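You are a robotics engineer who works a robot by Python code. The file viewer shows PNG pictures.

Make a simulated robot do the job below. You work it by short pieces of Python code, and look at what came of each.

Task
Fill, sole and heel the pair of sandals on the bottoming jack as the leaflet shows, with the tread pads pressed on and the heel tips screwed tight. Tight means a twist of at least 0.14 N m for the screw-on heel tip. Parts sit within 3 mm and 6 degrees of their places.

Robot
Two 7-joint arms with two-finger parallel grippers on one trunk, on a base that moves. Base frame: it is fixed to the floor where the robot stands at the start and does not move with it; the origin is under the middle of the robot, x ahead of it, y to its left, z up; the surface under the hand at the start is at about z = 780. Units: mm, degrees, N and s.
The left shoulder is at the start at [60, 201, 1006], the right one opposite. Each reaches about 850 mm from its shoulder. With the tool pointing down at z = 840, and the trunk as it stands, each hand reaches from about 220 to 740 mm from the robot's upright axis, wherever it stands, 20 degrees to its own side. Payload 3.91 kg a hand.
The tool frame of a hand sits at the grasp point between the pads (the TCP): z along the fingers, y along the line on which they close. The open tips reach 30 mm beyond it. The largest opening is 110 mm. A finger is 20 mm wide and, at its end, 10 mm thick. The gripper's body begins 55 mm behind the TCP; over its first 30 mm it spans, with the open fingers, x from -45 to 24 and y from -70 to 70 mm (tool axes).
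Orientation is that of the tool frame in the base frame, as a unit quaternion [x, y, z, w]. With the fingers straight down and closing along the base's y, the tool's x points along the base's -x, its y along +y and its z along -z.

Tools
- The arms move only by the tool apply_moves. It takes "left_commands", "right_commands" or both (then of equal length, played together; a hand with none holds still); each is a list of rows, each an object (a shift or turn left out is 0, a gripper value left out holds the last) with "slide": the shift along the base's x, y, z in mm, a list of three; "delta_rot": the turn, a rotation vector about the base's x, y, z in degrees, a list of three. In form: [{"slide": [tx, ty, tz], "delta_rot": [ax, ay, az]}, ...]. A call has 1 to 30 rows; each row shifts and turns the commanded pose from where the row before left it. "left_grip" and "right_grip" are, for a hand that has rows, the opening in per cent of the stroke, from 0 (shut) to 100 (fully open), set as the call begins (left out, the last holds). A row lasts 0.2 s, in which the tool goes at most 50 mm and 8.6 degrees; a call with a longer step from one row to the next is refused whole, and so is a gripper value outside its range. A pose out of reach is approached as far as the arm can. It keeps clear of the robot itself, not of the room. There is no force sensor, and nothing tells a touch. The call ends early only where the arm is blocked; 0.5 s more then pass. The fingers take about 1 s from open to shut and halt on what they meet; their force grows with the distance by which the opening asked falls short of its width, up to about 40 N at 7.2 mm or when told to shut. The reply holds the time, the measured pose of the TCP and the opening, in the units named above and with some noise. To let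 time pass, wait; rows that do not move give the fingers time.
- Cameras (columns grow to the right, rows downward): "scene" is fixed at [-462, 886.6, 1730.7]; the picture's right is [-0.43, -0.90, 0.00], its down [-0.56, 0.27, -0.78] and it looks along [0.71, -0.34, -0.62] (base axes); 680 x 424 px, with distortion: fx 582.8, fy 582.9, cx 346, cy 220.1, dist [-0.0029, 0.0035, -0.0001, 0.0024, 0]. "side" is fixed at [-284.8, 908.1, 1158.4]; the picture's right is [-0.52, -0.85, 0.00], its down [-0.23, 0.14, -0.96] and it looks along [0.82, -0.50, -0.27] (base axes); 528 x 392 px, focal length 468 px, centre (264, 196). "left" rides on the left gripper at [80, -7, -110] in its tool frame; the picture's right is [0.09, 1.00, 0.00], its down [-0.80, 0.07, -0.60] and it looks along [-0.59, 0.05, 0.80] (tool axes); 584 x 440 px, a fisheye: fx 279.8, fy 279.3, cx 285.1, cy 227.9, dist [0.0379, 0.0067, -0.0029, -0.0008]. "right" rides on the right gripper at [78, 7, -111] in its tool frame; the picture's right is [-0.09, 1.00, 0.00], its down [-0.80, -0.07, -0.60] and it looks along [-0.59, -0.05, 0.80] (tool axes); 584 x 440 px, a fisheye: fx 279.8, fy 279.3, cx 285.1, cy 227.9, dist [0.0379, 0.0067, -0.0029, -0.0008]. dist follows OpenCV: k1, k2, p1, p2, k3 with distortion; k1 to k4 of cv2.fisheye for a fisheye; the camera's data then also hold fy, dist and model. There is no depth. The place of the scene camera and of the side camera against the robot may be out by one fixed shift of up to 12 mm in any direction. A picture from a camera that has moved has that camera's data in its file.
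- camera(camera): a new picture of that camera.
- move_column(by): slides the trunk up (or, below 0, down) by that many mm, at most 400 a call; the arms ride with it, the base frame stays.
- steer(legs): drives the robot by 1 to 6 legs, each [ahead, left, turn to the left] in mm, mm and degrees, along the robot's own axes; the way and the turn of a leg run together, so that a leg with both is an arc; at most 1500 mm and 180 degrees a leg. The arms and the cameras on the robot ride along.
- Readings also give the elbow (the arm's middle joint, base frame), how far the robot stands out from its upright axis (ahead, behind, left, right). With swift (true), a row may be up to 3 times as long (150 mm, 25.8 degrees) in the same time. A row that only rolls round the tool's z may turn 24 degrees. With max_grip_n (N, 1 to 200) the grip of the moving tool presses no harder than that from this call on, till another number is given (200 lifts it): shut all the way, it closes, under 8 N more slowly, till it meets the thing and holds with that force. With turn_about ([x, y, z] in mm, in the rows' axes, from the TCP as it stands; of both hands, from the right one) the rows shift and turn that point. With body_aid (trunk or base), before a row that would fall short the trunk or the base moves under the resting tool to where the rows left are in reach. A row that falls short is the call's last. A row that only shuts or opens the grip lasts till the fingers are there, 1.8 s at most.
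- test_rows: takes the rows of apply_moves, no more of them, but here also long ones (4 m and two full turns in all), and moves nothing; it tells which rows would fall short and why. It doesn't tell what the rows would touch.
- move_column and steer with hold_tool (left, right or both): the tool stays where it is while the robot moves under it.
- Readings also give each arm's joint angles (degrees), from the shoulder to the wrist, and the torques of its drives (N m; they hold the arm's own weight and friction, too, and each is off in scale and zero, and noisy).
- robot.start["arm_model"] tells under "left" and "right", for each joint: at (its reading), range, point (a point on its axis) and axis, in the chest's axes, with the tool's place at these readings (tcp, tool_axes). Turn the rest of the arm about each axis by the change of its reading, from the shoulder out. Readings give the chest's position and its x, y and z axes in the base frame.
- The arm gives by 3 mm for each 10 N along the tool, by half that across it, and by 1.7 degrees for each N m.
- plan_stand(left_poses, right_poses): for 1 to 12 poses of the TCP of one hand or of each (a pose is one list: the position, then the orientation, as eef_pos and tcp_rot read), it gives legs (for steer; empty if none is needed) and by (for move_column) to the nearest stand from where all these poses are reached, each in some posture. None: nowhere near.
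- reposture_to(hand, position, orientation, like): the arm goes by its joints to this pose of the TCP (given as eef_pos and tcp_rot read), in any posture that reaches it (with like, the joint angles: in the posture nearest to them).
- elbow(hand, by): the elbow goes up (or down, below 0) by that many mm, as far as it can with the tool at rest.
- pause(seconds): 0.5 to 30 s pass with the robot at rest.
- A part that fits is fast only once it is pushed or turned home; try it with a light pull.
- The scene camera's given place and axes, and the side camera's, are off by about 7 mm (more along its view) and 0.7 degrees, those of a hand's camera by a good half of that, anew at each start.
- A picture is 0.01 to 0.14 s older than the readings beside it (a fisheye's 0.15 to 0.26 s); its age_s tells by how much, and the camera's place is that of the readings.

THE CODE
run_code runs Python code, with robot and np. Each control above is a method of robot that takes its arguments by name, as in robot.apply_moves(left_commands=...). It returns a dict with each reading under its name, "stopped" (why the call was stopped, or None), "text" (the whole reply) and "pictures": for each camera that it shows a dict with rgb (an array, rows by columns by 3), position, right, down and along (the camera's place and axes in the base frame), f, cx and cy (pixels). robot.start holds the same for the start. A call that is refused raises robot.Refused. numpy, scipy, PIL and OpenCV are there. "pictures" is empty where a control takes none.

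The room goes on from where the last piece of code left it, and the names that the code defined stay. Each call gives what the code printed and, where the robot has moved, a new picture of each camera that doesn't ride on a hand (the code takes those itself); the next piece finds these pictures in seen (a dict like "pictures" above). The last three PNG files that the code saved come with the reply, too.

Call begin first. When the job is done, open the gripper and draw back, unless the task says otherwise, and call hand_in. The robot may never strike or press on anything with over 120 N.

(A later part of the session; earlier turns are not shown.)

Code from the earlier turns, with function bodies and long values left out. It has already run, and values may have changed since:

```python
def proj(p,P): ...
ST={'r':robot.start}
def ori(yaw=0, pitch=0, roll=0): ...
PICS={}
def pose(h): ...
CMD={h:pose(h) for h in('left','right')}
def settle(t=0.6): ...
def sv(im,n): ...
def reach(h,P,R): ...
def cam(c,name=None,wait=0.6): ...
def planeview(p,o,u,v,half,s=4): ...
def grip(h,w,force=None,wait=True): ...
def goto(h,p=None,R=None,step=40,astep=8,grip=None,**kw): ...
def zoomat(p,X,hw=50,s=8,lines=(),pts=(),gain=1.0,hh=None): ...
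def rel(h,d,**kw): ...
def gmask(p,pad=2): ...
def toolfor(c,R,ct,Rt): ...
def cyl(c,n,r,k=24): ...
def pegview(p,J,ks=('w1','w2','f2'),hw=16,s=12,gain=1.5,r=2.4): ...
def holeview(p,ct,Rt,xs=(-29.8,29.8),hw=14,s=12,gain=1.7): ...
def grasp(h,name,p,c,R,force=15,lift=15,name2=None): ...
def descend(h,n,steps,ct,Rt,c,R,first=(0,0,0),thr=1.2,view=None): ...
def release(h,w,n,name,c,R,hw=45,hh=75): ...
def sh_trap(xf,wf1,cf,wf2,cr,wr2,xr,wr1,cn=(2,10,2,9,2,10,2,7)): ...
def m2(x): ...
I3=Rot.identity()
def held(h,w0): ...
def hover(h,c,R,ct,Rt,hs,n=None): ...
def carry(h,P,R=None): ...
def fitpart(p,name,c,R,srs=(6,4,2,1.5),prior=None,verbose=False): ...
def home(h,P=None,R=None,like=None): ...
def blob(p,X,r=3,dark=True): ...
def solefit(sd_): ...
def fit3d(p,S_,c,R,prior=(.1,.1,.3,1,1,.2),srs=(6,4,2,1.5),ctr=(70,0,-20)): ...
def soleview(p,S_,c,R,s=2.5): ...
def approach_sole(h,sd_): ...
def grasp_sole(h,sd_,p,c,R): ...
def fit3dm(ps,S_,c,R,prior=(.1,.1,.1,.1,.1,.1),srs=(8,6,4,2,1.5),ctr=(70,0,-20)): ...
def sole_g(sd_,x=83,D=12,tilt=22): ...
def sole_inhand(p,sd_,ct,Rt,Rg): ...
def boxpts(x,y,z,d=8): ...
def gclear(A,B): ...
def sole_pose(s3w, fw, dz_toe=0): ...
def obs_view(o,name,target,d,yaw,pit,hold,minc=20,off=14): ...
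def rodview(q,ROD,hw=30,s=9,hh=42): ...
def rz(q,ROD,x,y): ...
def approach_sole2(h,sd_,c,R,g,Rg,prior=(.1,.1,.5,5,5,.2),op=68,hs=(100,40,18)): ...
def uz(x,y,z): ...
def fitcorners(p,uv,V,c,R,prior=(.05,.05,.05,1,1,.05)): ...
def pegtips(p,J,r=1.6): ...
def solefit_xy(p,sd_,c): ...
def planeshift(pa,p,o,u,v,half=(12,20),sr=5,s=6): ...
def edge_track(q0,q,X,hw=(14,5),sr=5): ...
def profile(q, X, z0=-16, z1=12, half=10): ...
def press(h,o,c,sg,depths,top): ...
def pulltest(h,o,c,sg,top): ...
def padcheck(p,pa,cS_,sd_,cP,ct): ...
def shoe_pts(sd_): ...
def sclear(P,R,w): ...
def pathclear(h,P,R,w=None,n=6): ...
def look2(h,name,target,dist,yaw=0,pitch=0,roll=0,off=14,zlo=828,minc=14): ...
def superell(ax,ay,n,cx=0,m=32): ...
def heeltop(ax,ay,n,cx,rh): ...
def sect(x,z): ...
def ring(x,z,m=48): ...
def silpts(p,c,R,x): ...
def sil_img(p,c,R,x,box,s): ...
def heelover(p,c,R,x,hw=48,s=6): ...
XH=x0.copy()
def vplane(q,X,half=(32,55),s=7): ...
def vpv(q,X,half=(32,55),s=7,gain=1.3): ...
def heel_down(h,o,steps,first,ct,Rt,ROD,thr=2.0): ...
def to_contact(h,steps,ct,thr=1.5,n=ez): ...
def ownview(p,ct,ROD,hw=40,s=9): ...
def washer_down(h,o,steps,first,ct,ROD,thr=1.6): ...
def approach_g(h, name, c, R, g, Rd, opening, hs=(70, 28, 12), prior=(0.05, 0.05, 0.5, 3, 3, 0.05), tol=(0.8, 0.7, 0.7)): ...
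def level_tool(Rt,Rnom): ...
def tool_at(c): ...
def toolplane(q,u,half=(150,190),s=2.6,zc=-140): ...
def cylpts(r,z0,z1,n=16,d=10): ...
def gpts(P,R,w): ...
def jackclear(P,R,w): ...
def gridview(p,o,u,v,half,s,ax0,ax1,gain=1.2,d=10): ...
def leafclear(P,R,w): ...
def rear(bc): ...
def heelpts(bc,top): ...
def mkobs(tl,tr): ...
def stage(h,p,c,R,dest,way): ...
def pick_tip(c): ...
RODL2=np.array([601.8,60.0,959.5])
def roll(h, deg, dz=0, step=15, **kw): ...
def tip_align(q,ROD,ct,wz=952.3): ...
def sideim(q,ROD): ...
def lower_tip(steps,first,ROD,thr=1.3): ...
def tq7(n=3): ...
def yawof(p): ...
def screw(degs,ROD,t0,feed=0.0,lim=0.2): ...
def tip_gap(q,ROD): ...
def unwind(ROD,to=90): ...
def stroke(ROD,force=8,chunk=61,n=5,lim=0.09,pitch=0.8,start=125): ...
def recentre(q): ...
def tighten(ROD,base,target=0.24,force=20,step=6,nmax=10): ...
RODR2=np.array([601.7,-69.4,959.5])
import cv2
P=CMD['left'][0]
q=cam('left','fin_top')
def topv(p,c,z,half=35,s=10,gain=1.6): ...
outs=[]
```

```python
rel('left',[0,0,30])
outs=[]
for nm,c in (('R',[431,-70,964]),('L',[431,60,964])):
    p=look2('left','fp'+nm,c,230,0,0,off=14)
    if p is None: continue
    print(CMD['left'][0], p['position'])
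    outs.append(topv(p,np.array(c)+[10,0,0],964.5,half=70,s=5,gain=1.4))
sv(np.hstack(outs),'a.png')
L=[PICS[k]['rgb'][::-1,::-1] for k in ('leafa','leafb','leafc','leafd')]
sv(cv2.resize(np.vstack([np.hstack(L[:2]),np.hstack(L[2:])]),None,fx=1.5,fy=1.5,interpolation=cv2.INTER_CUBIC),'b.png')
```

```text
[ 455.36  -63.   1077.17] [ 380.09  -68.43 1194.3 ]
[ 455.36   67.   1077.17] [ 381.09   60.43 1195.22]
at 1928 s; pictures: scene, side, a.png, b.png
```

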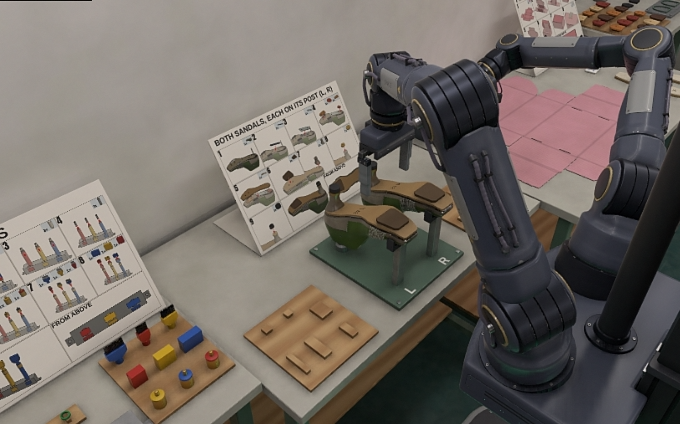

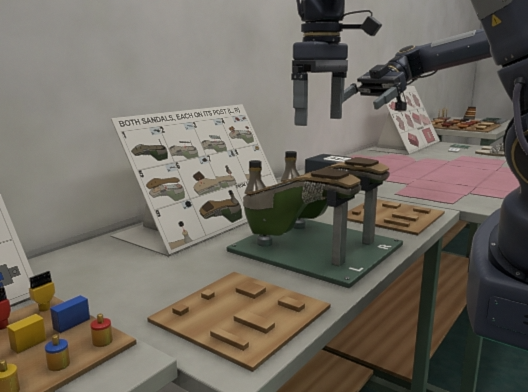

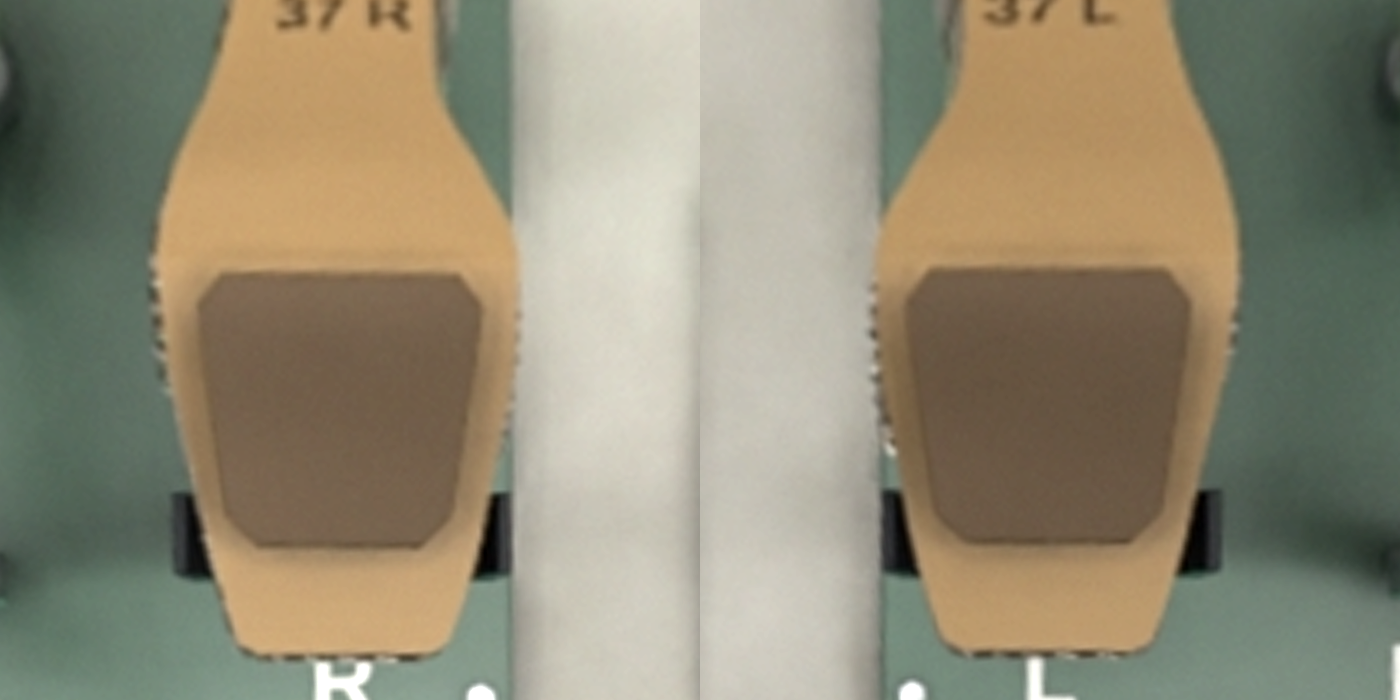

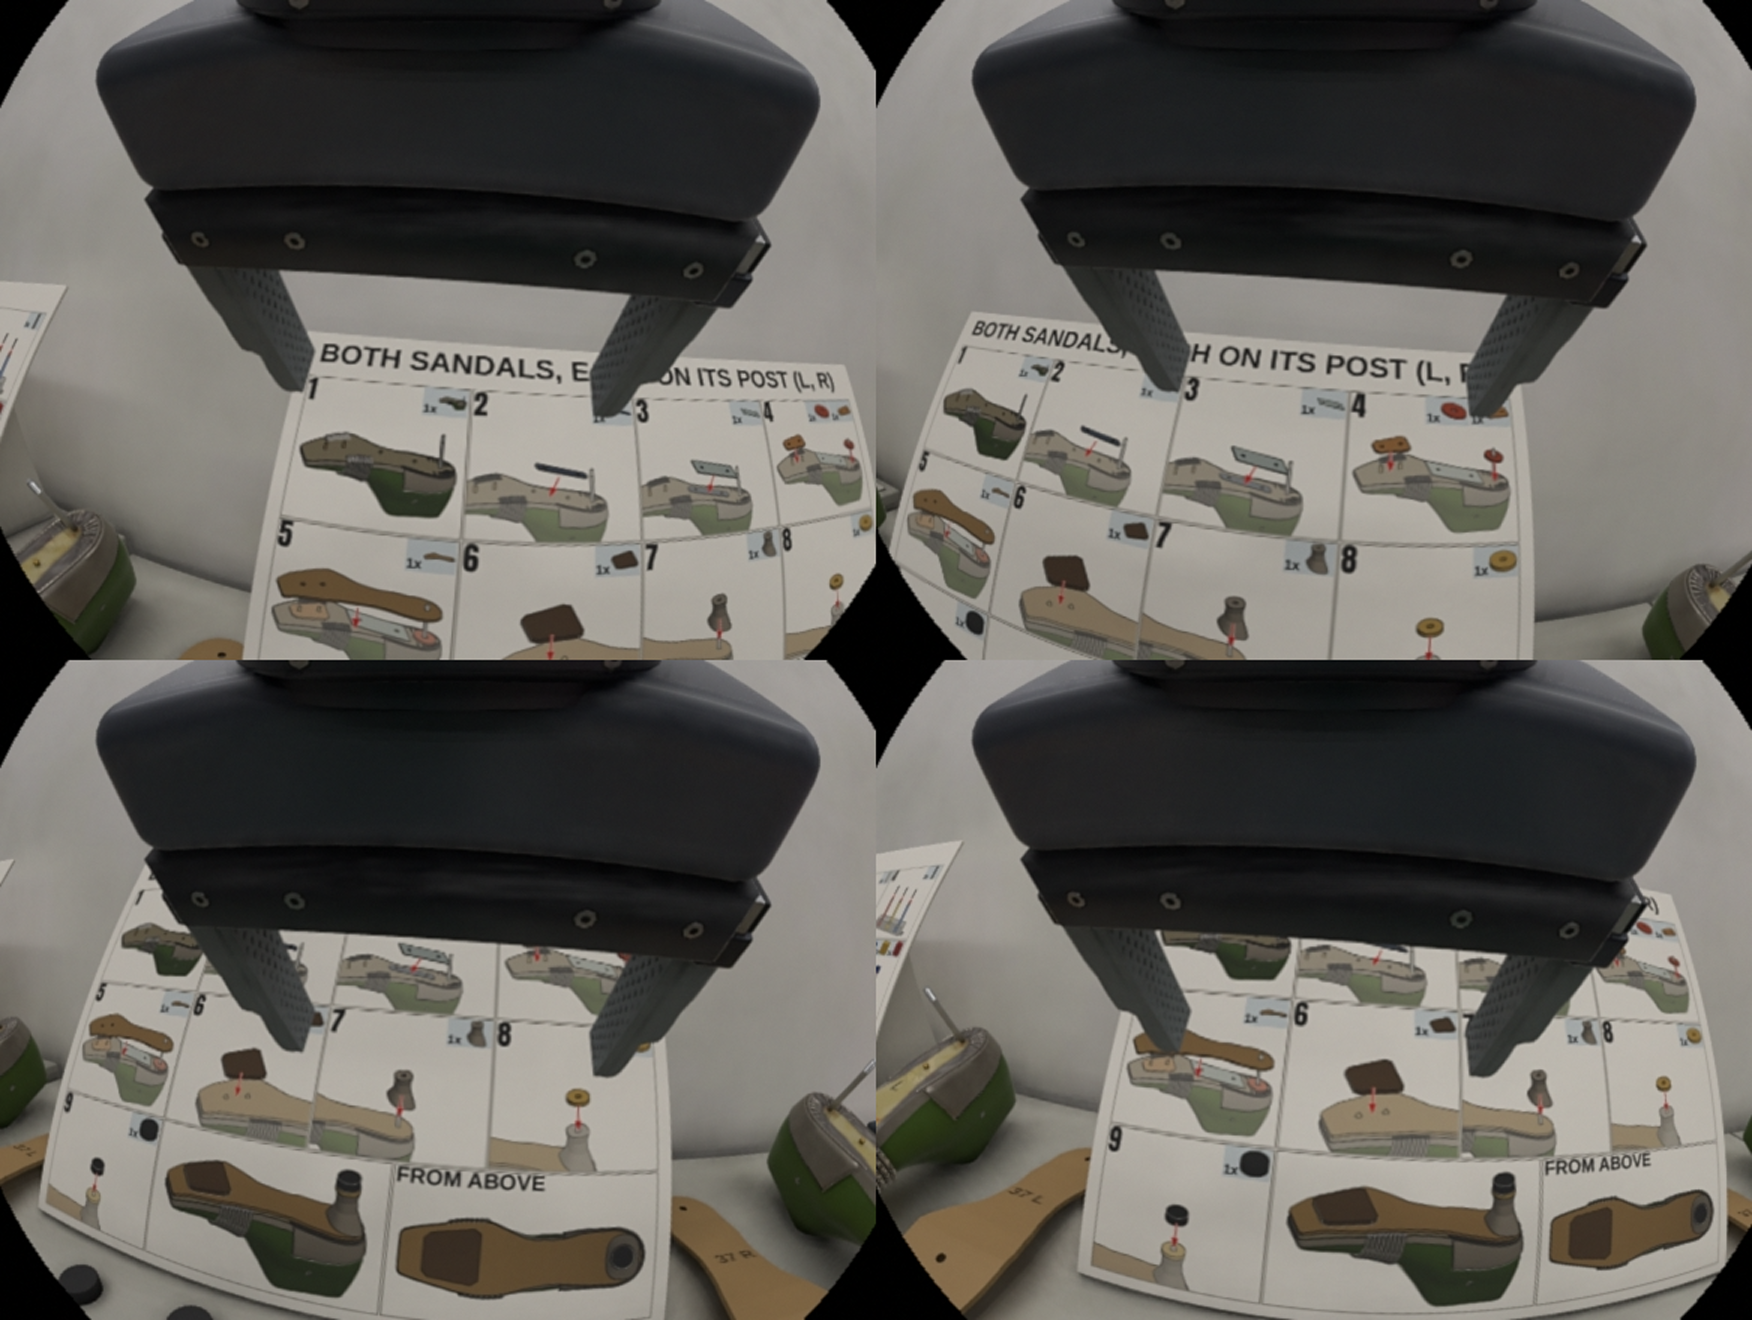

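```python
goto('left',[470,230,1080],ori(0,0))
p=look2('right','fsR',[440,-100,950],210,76,70,off=14)
if p is not None:
    print(CMD['right'][0],p['position'])
    sv(zoomat(p,np.array([445,-100,950]),hw=130,s=5,hh=60,gain=1.5),'a.png')
```

```text
[ 427.95 -177.25 1007.28] [ 392.49 -294.05  972.27]
at 1932 s; pictures: scene, side, a.png
```

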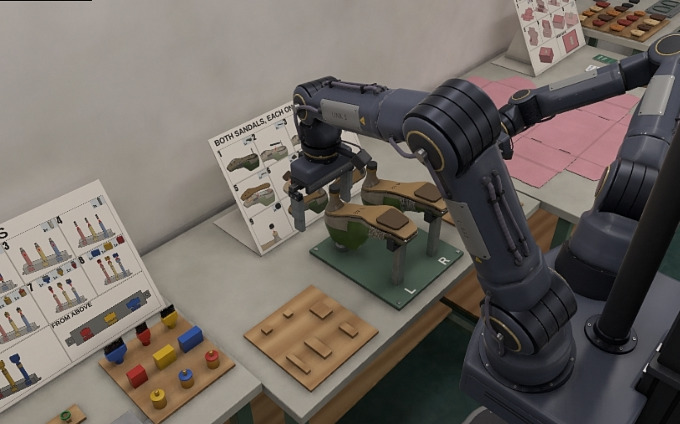

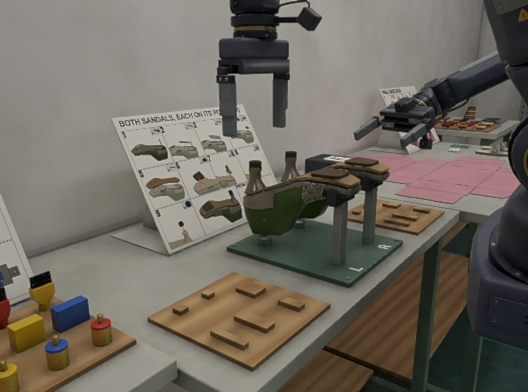

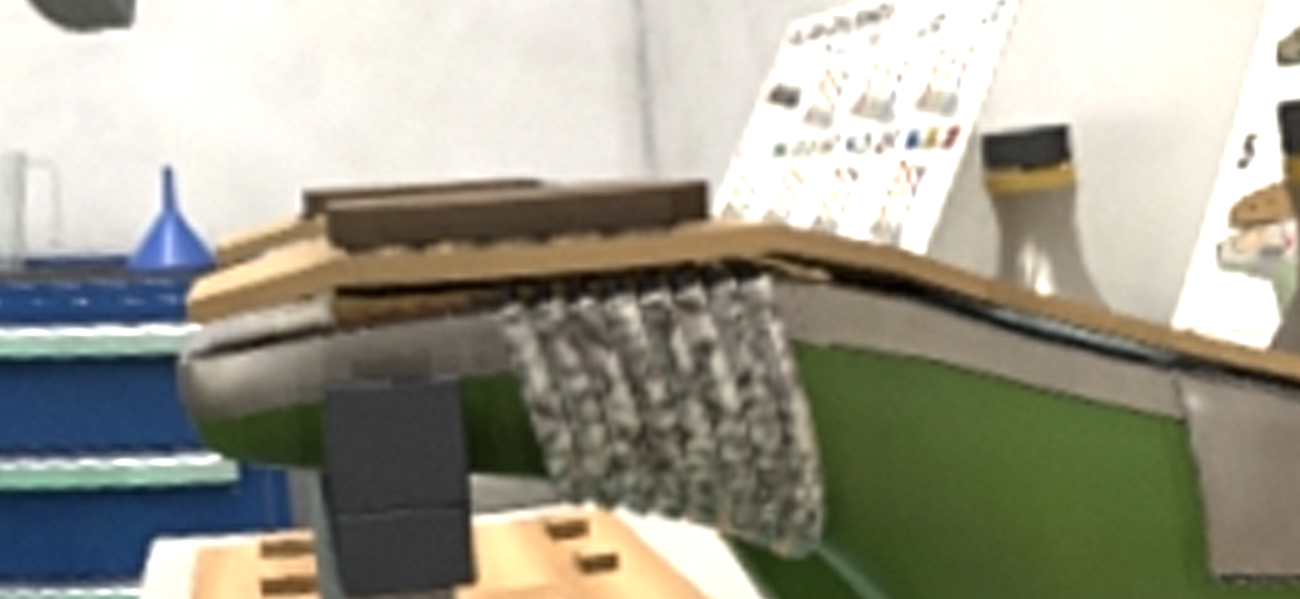

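```python
p=look2('right','fsR2',[425,-100,951],185,88,76,off=14)
if p is not None:
    print(CMD['right'][0],p['position'])
    im=planeview(p,np.array([440,-92,951.]),np.array([1.,0,0]),[0,0,1],(70,22),10)
    im=np.clip(im*1.7,0,255).astype(np.uint8)
    for y in range(20,im.shape[0],50): im[y,:25]=(0,255,0)
    sv(im,'a.png')
```

```text
[ 429.96 -158.64  999.83] [ 420.59 -276.74  953.49]
at 1934 s; pictures: scene, side, a.png
```

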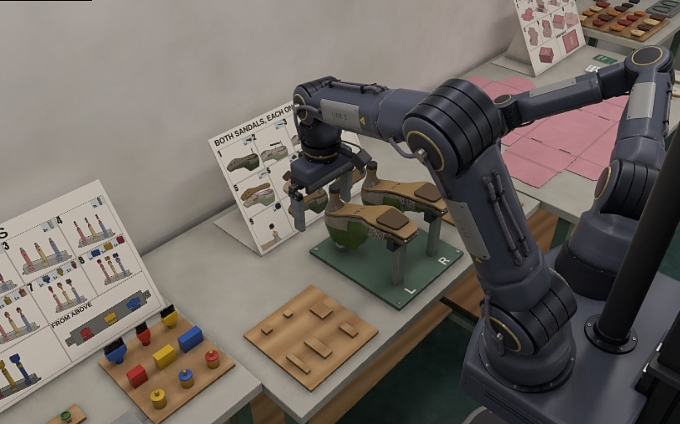

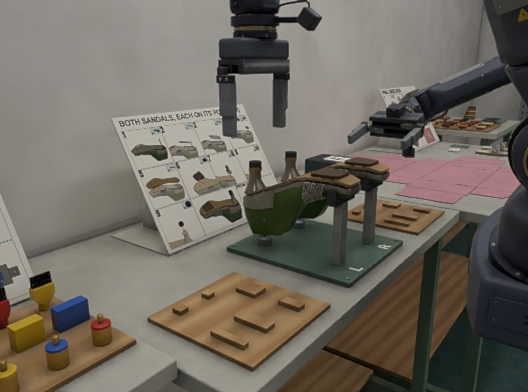

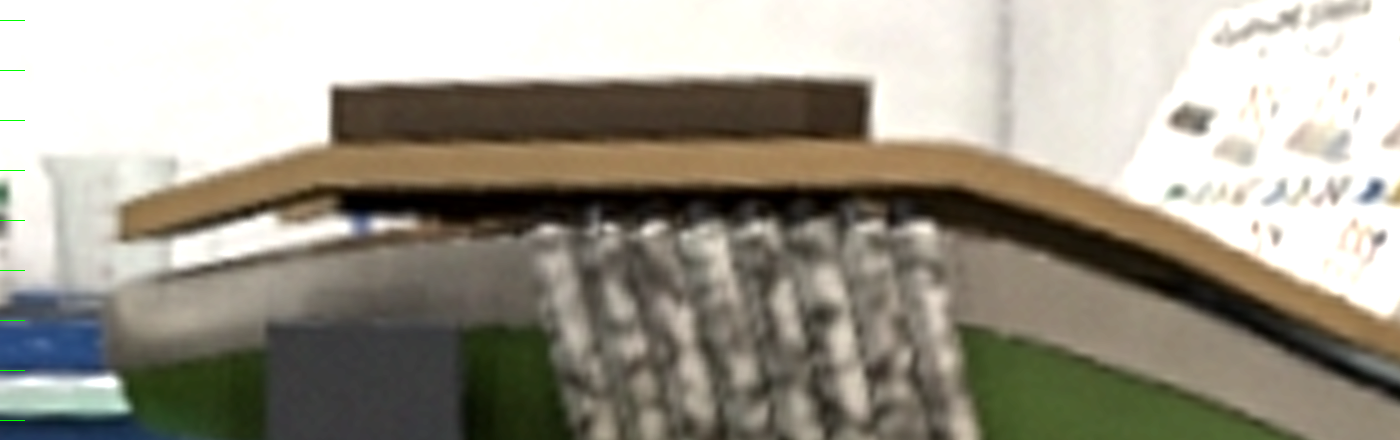

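```python
rel('right',[0,-60,50])
P=np.array([440,-300,1080.]);print(pathclear('right',P,ori(30,10)),reach('right',P,ori(30,10)))
goto('right',P,ori(30,10))
goto('left',[400,330,1090],ori(0,0))
print(grip('left',110),grip('right',110))
settle(1.0)
s=robot.camera(camera='scene')['pictures']['scene']['rgb']; d=robot.camera(camera='side')['pictures']['side']['rgb']
s0=robot.start['pictures']['scene']['rgb']; d0=robot.start['pictures']['side']['rgb']
sv(cv2.resize(np.vstack([s0,s]),None,fx=1.6,fy=1.6,interpolation=cv2.INTER_CUBIC),'a.png')
sv(cv2.resize(np.hstack([d0,d]),None,fx=1.6,fy=1.6,interpolation=cv2.INTER_CUBIC),'b.png')
print(pose('left')[0],pose('right')[0])
```

```text
[ 124.37  307.05 1004.44] (True, 'every row is in reach')
110.1 109.6
[ 399.68  331.44 1092.2 ] [ 442.69 -298.53 1079.1 ]
at 1940 s; pictures: scene, side, a.png, b.png
```

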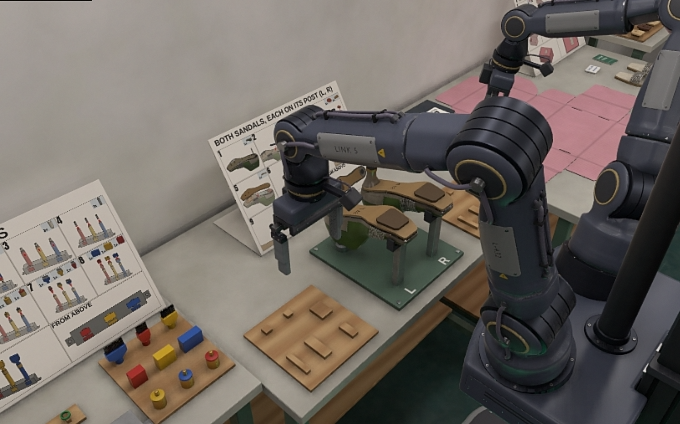

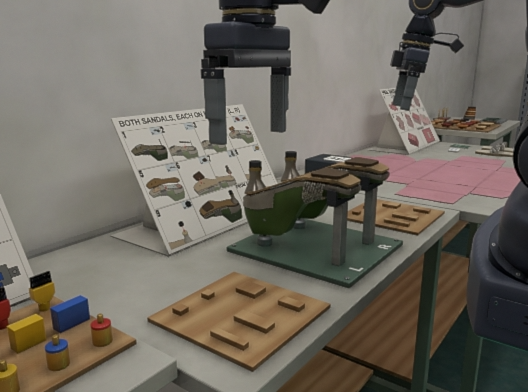

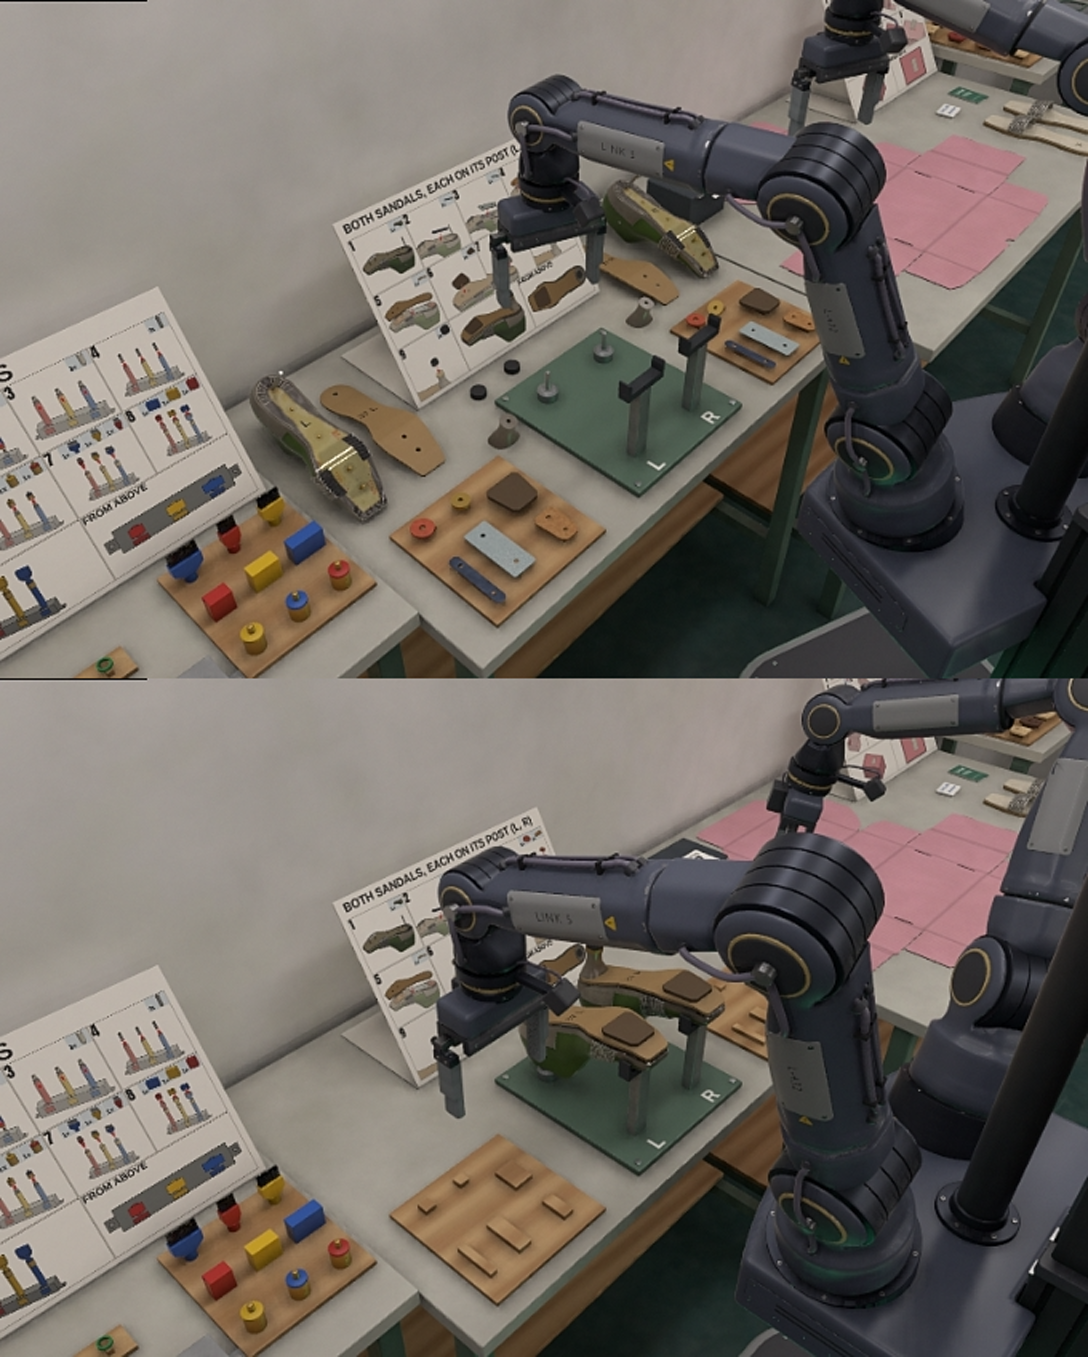

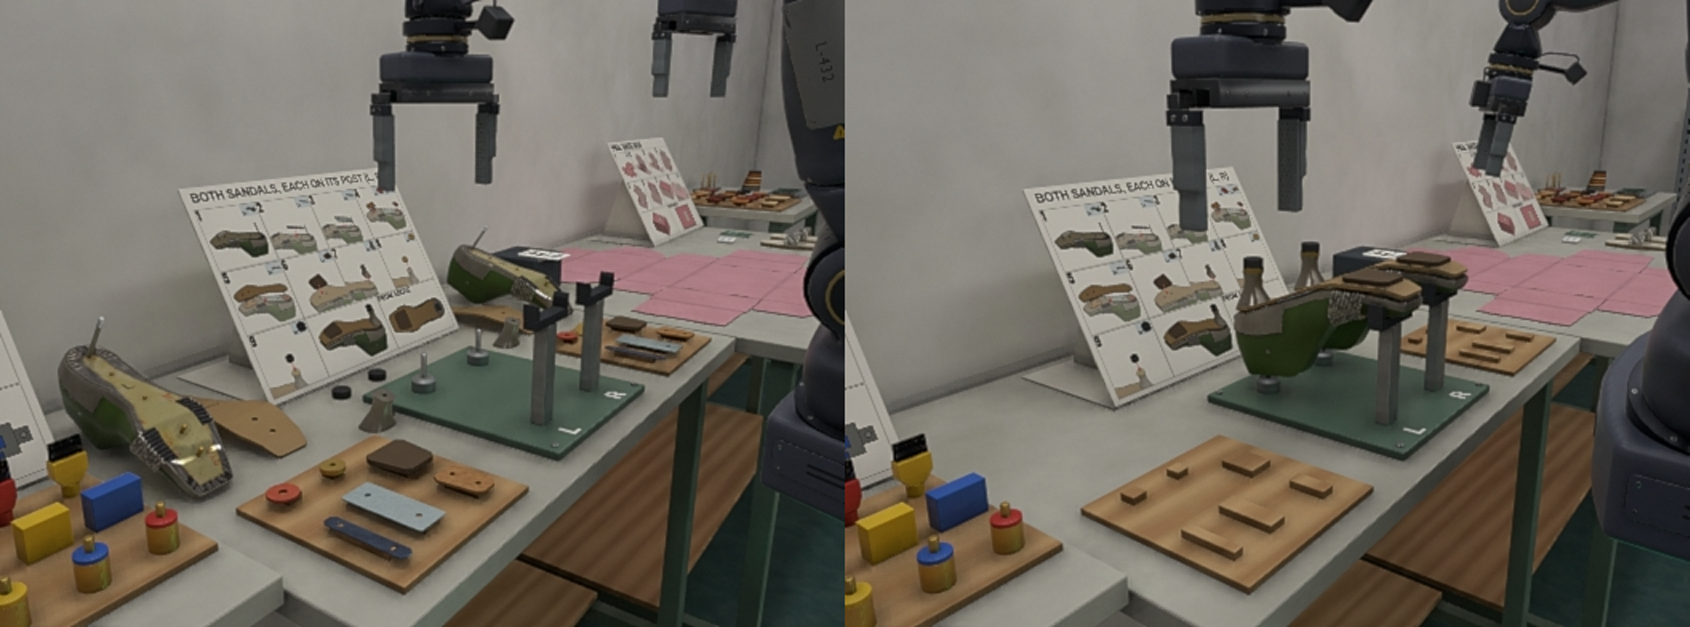

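Request:
hand_in()

```text
Handed in.
```

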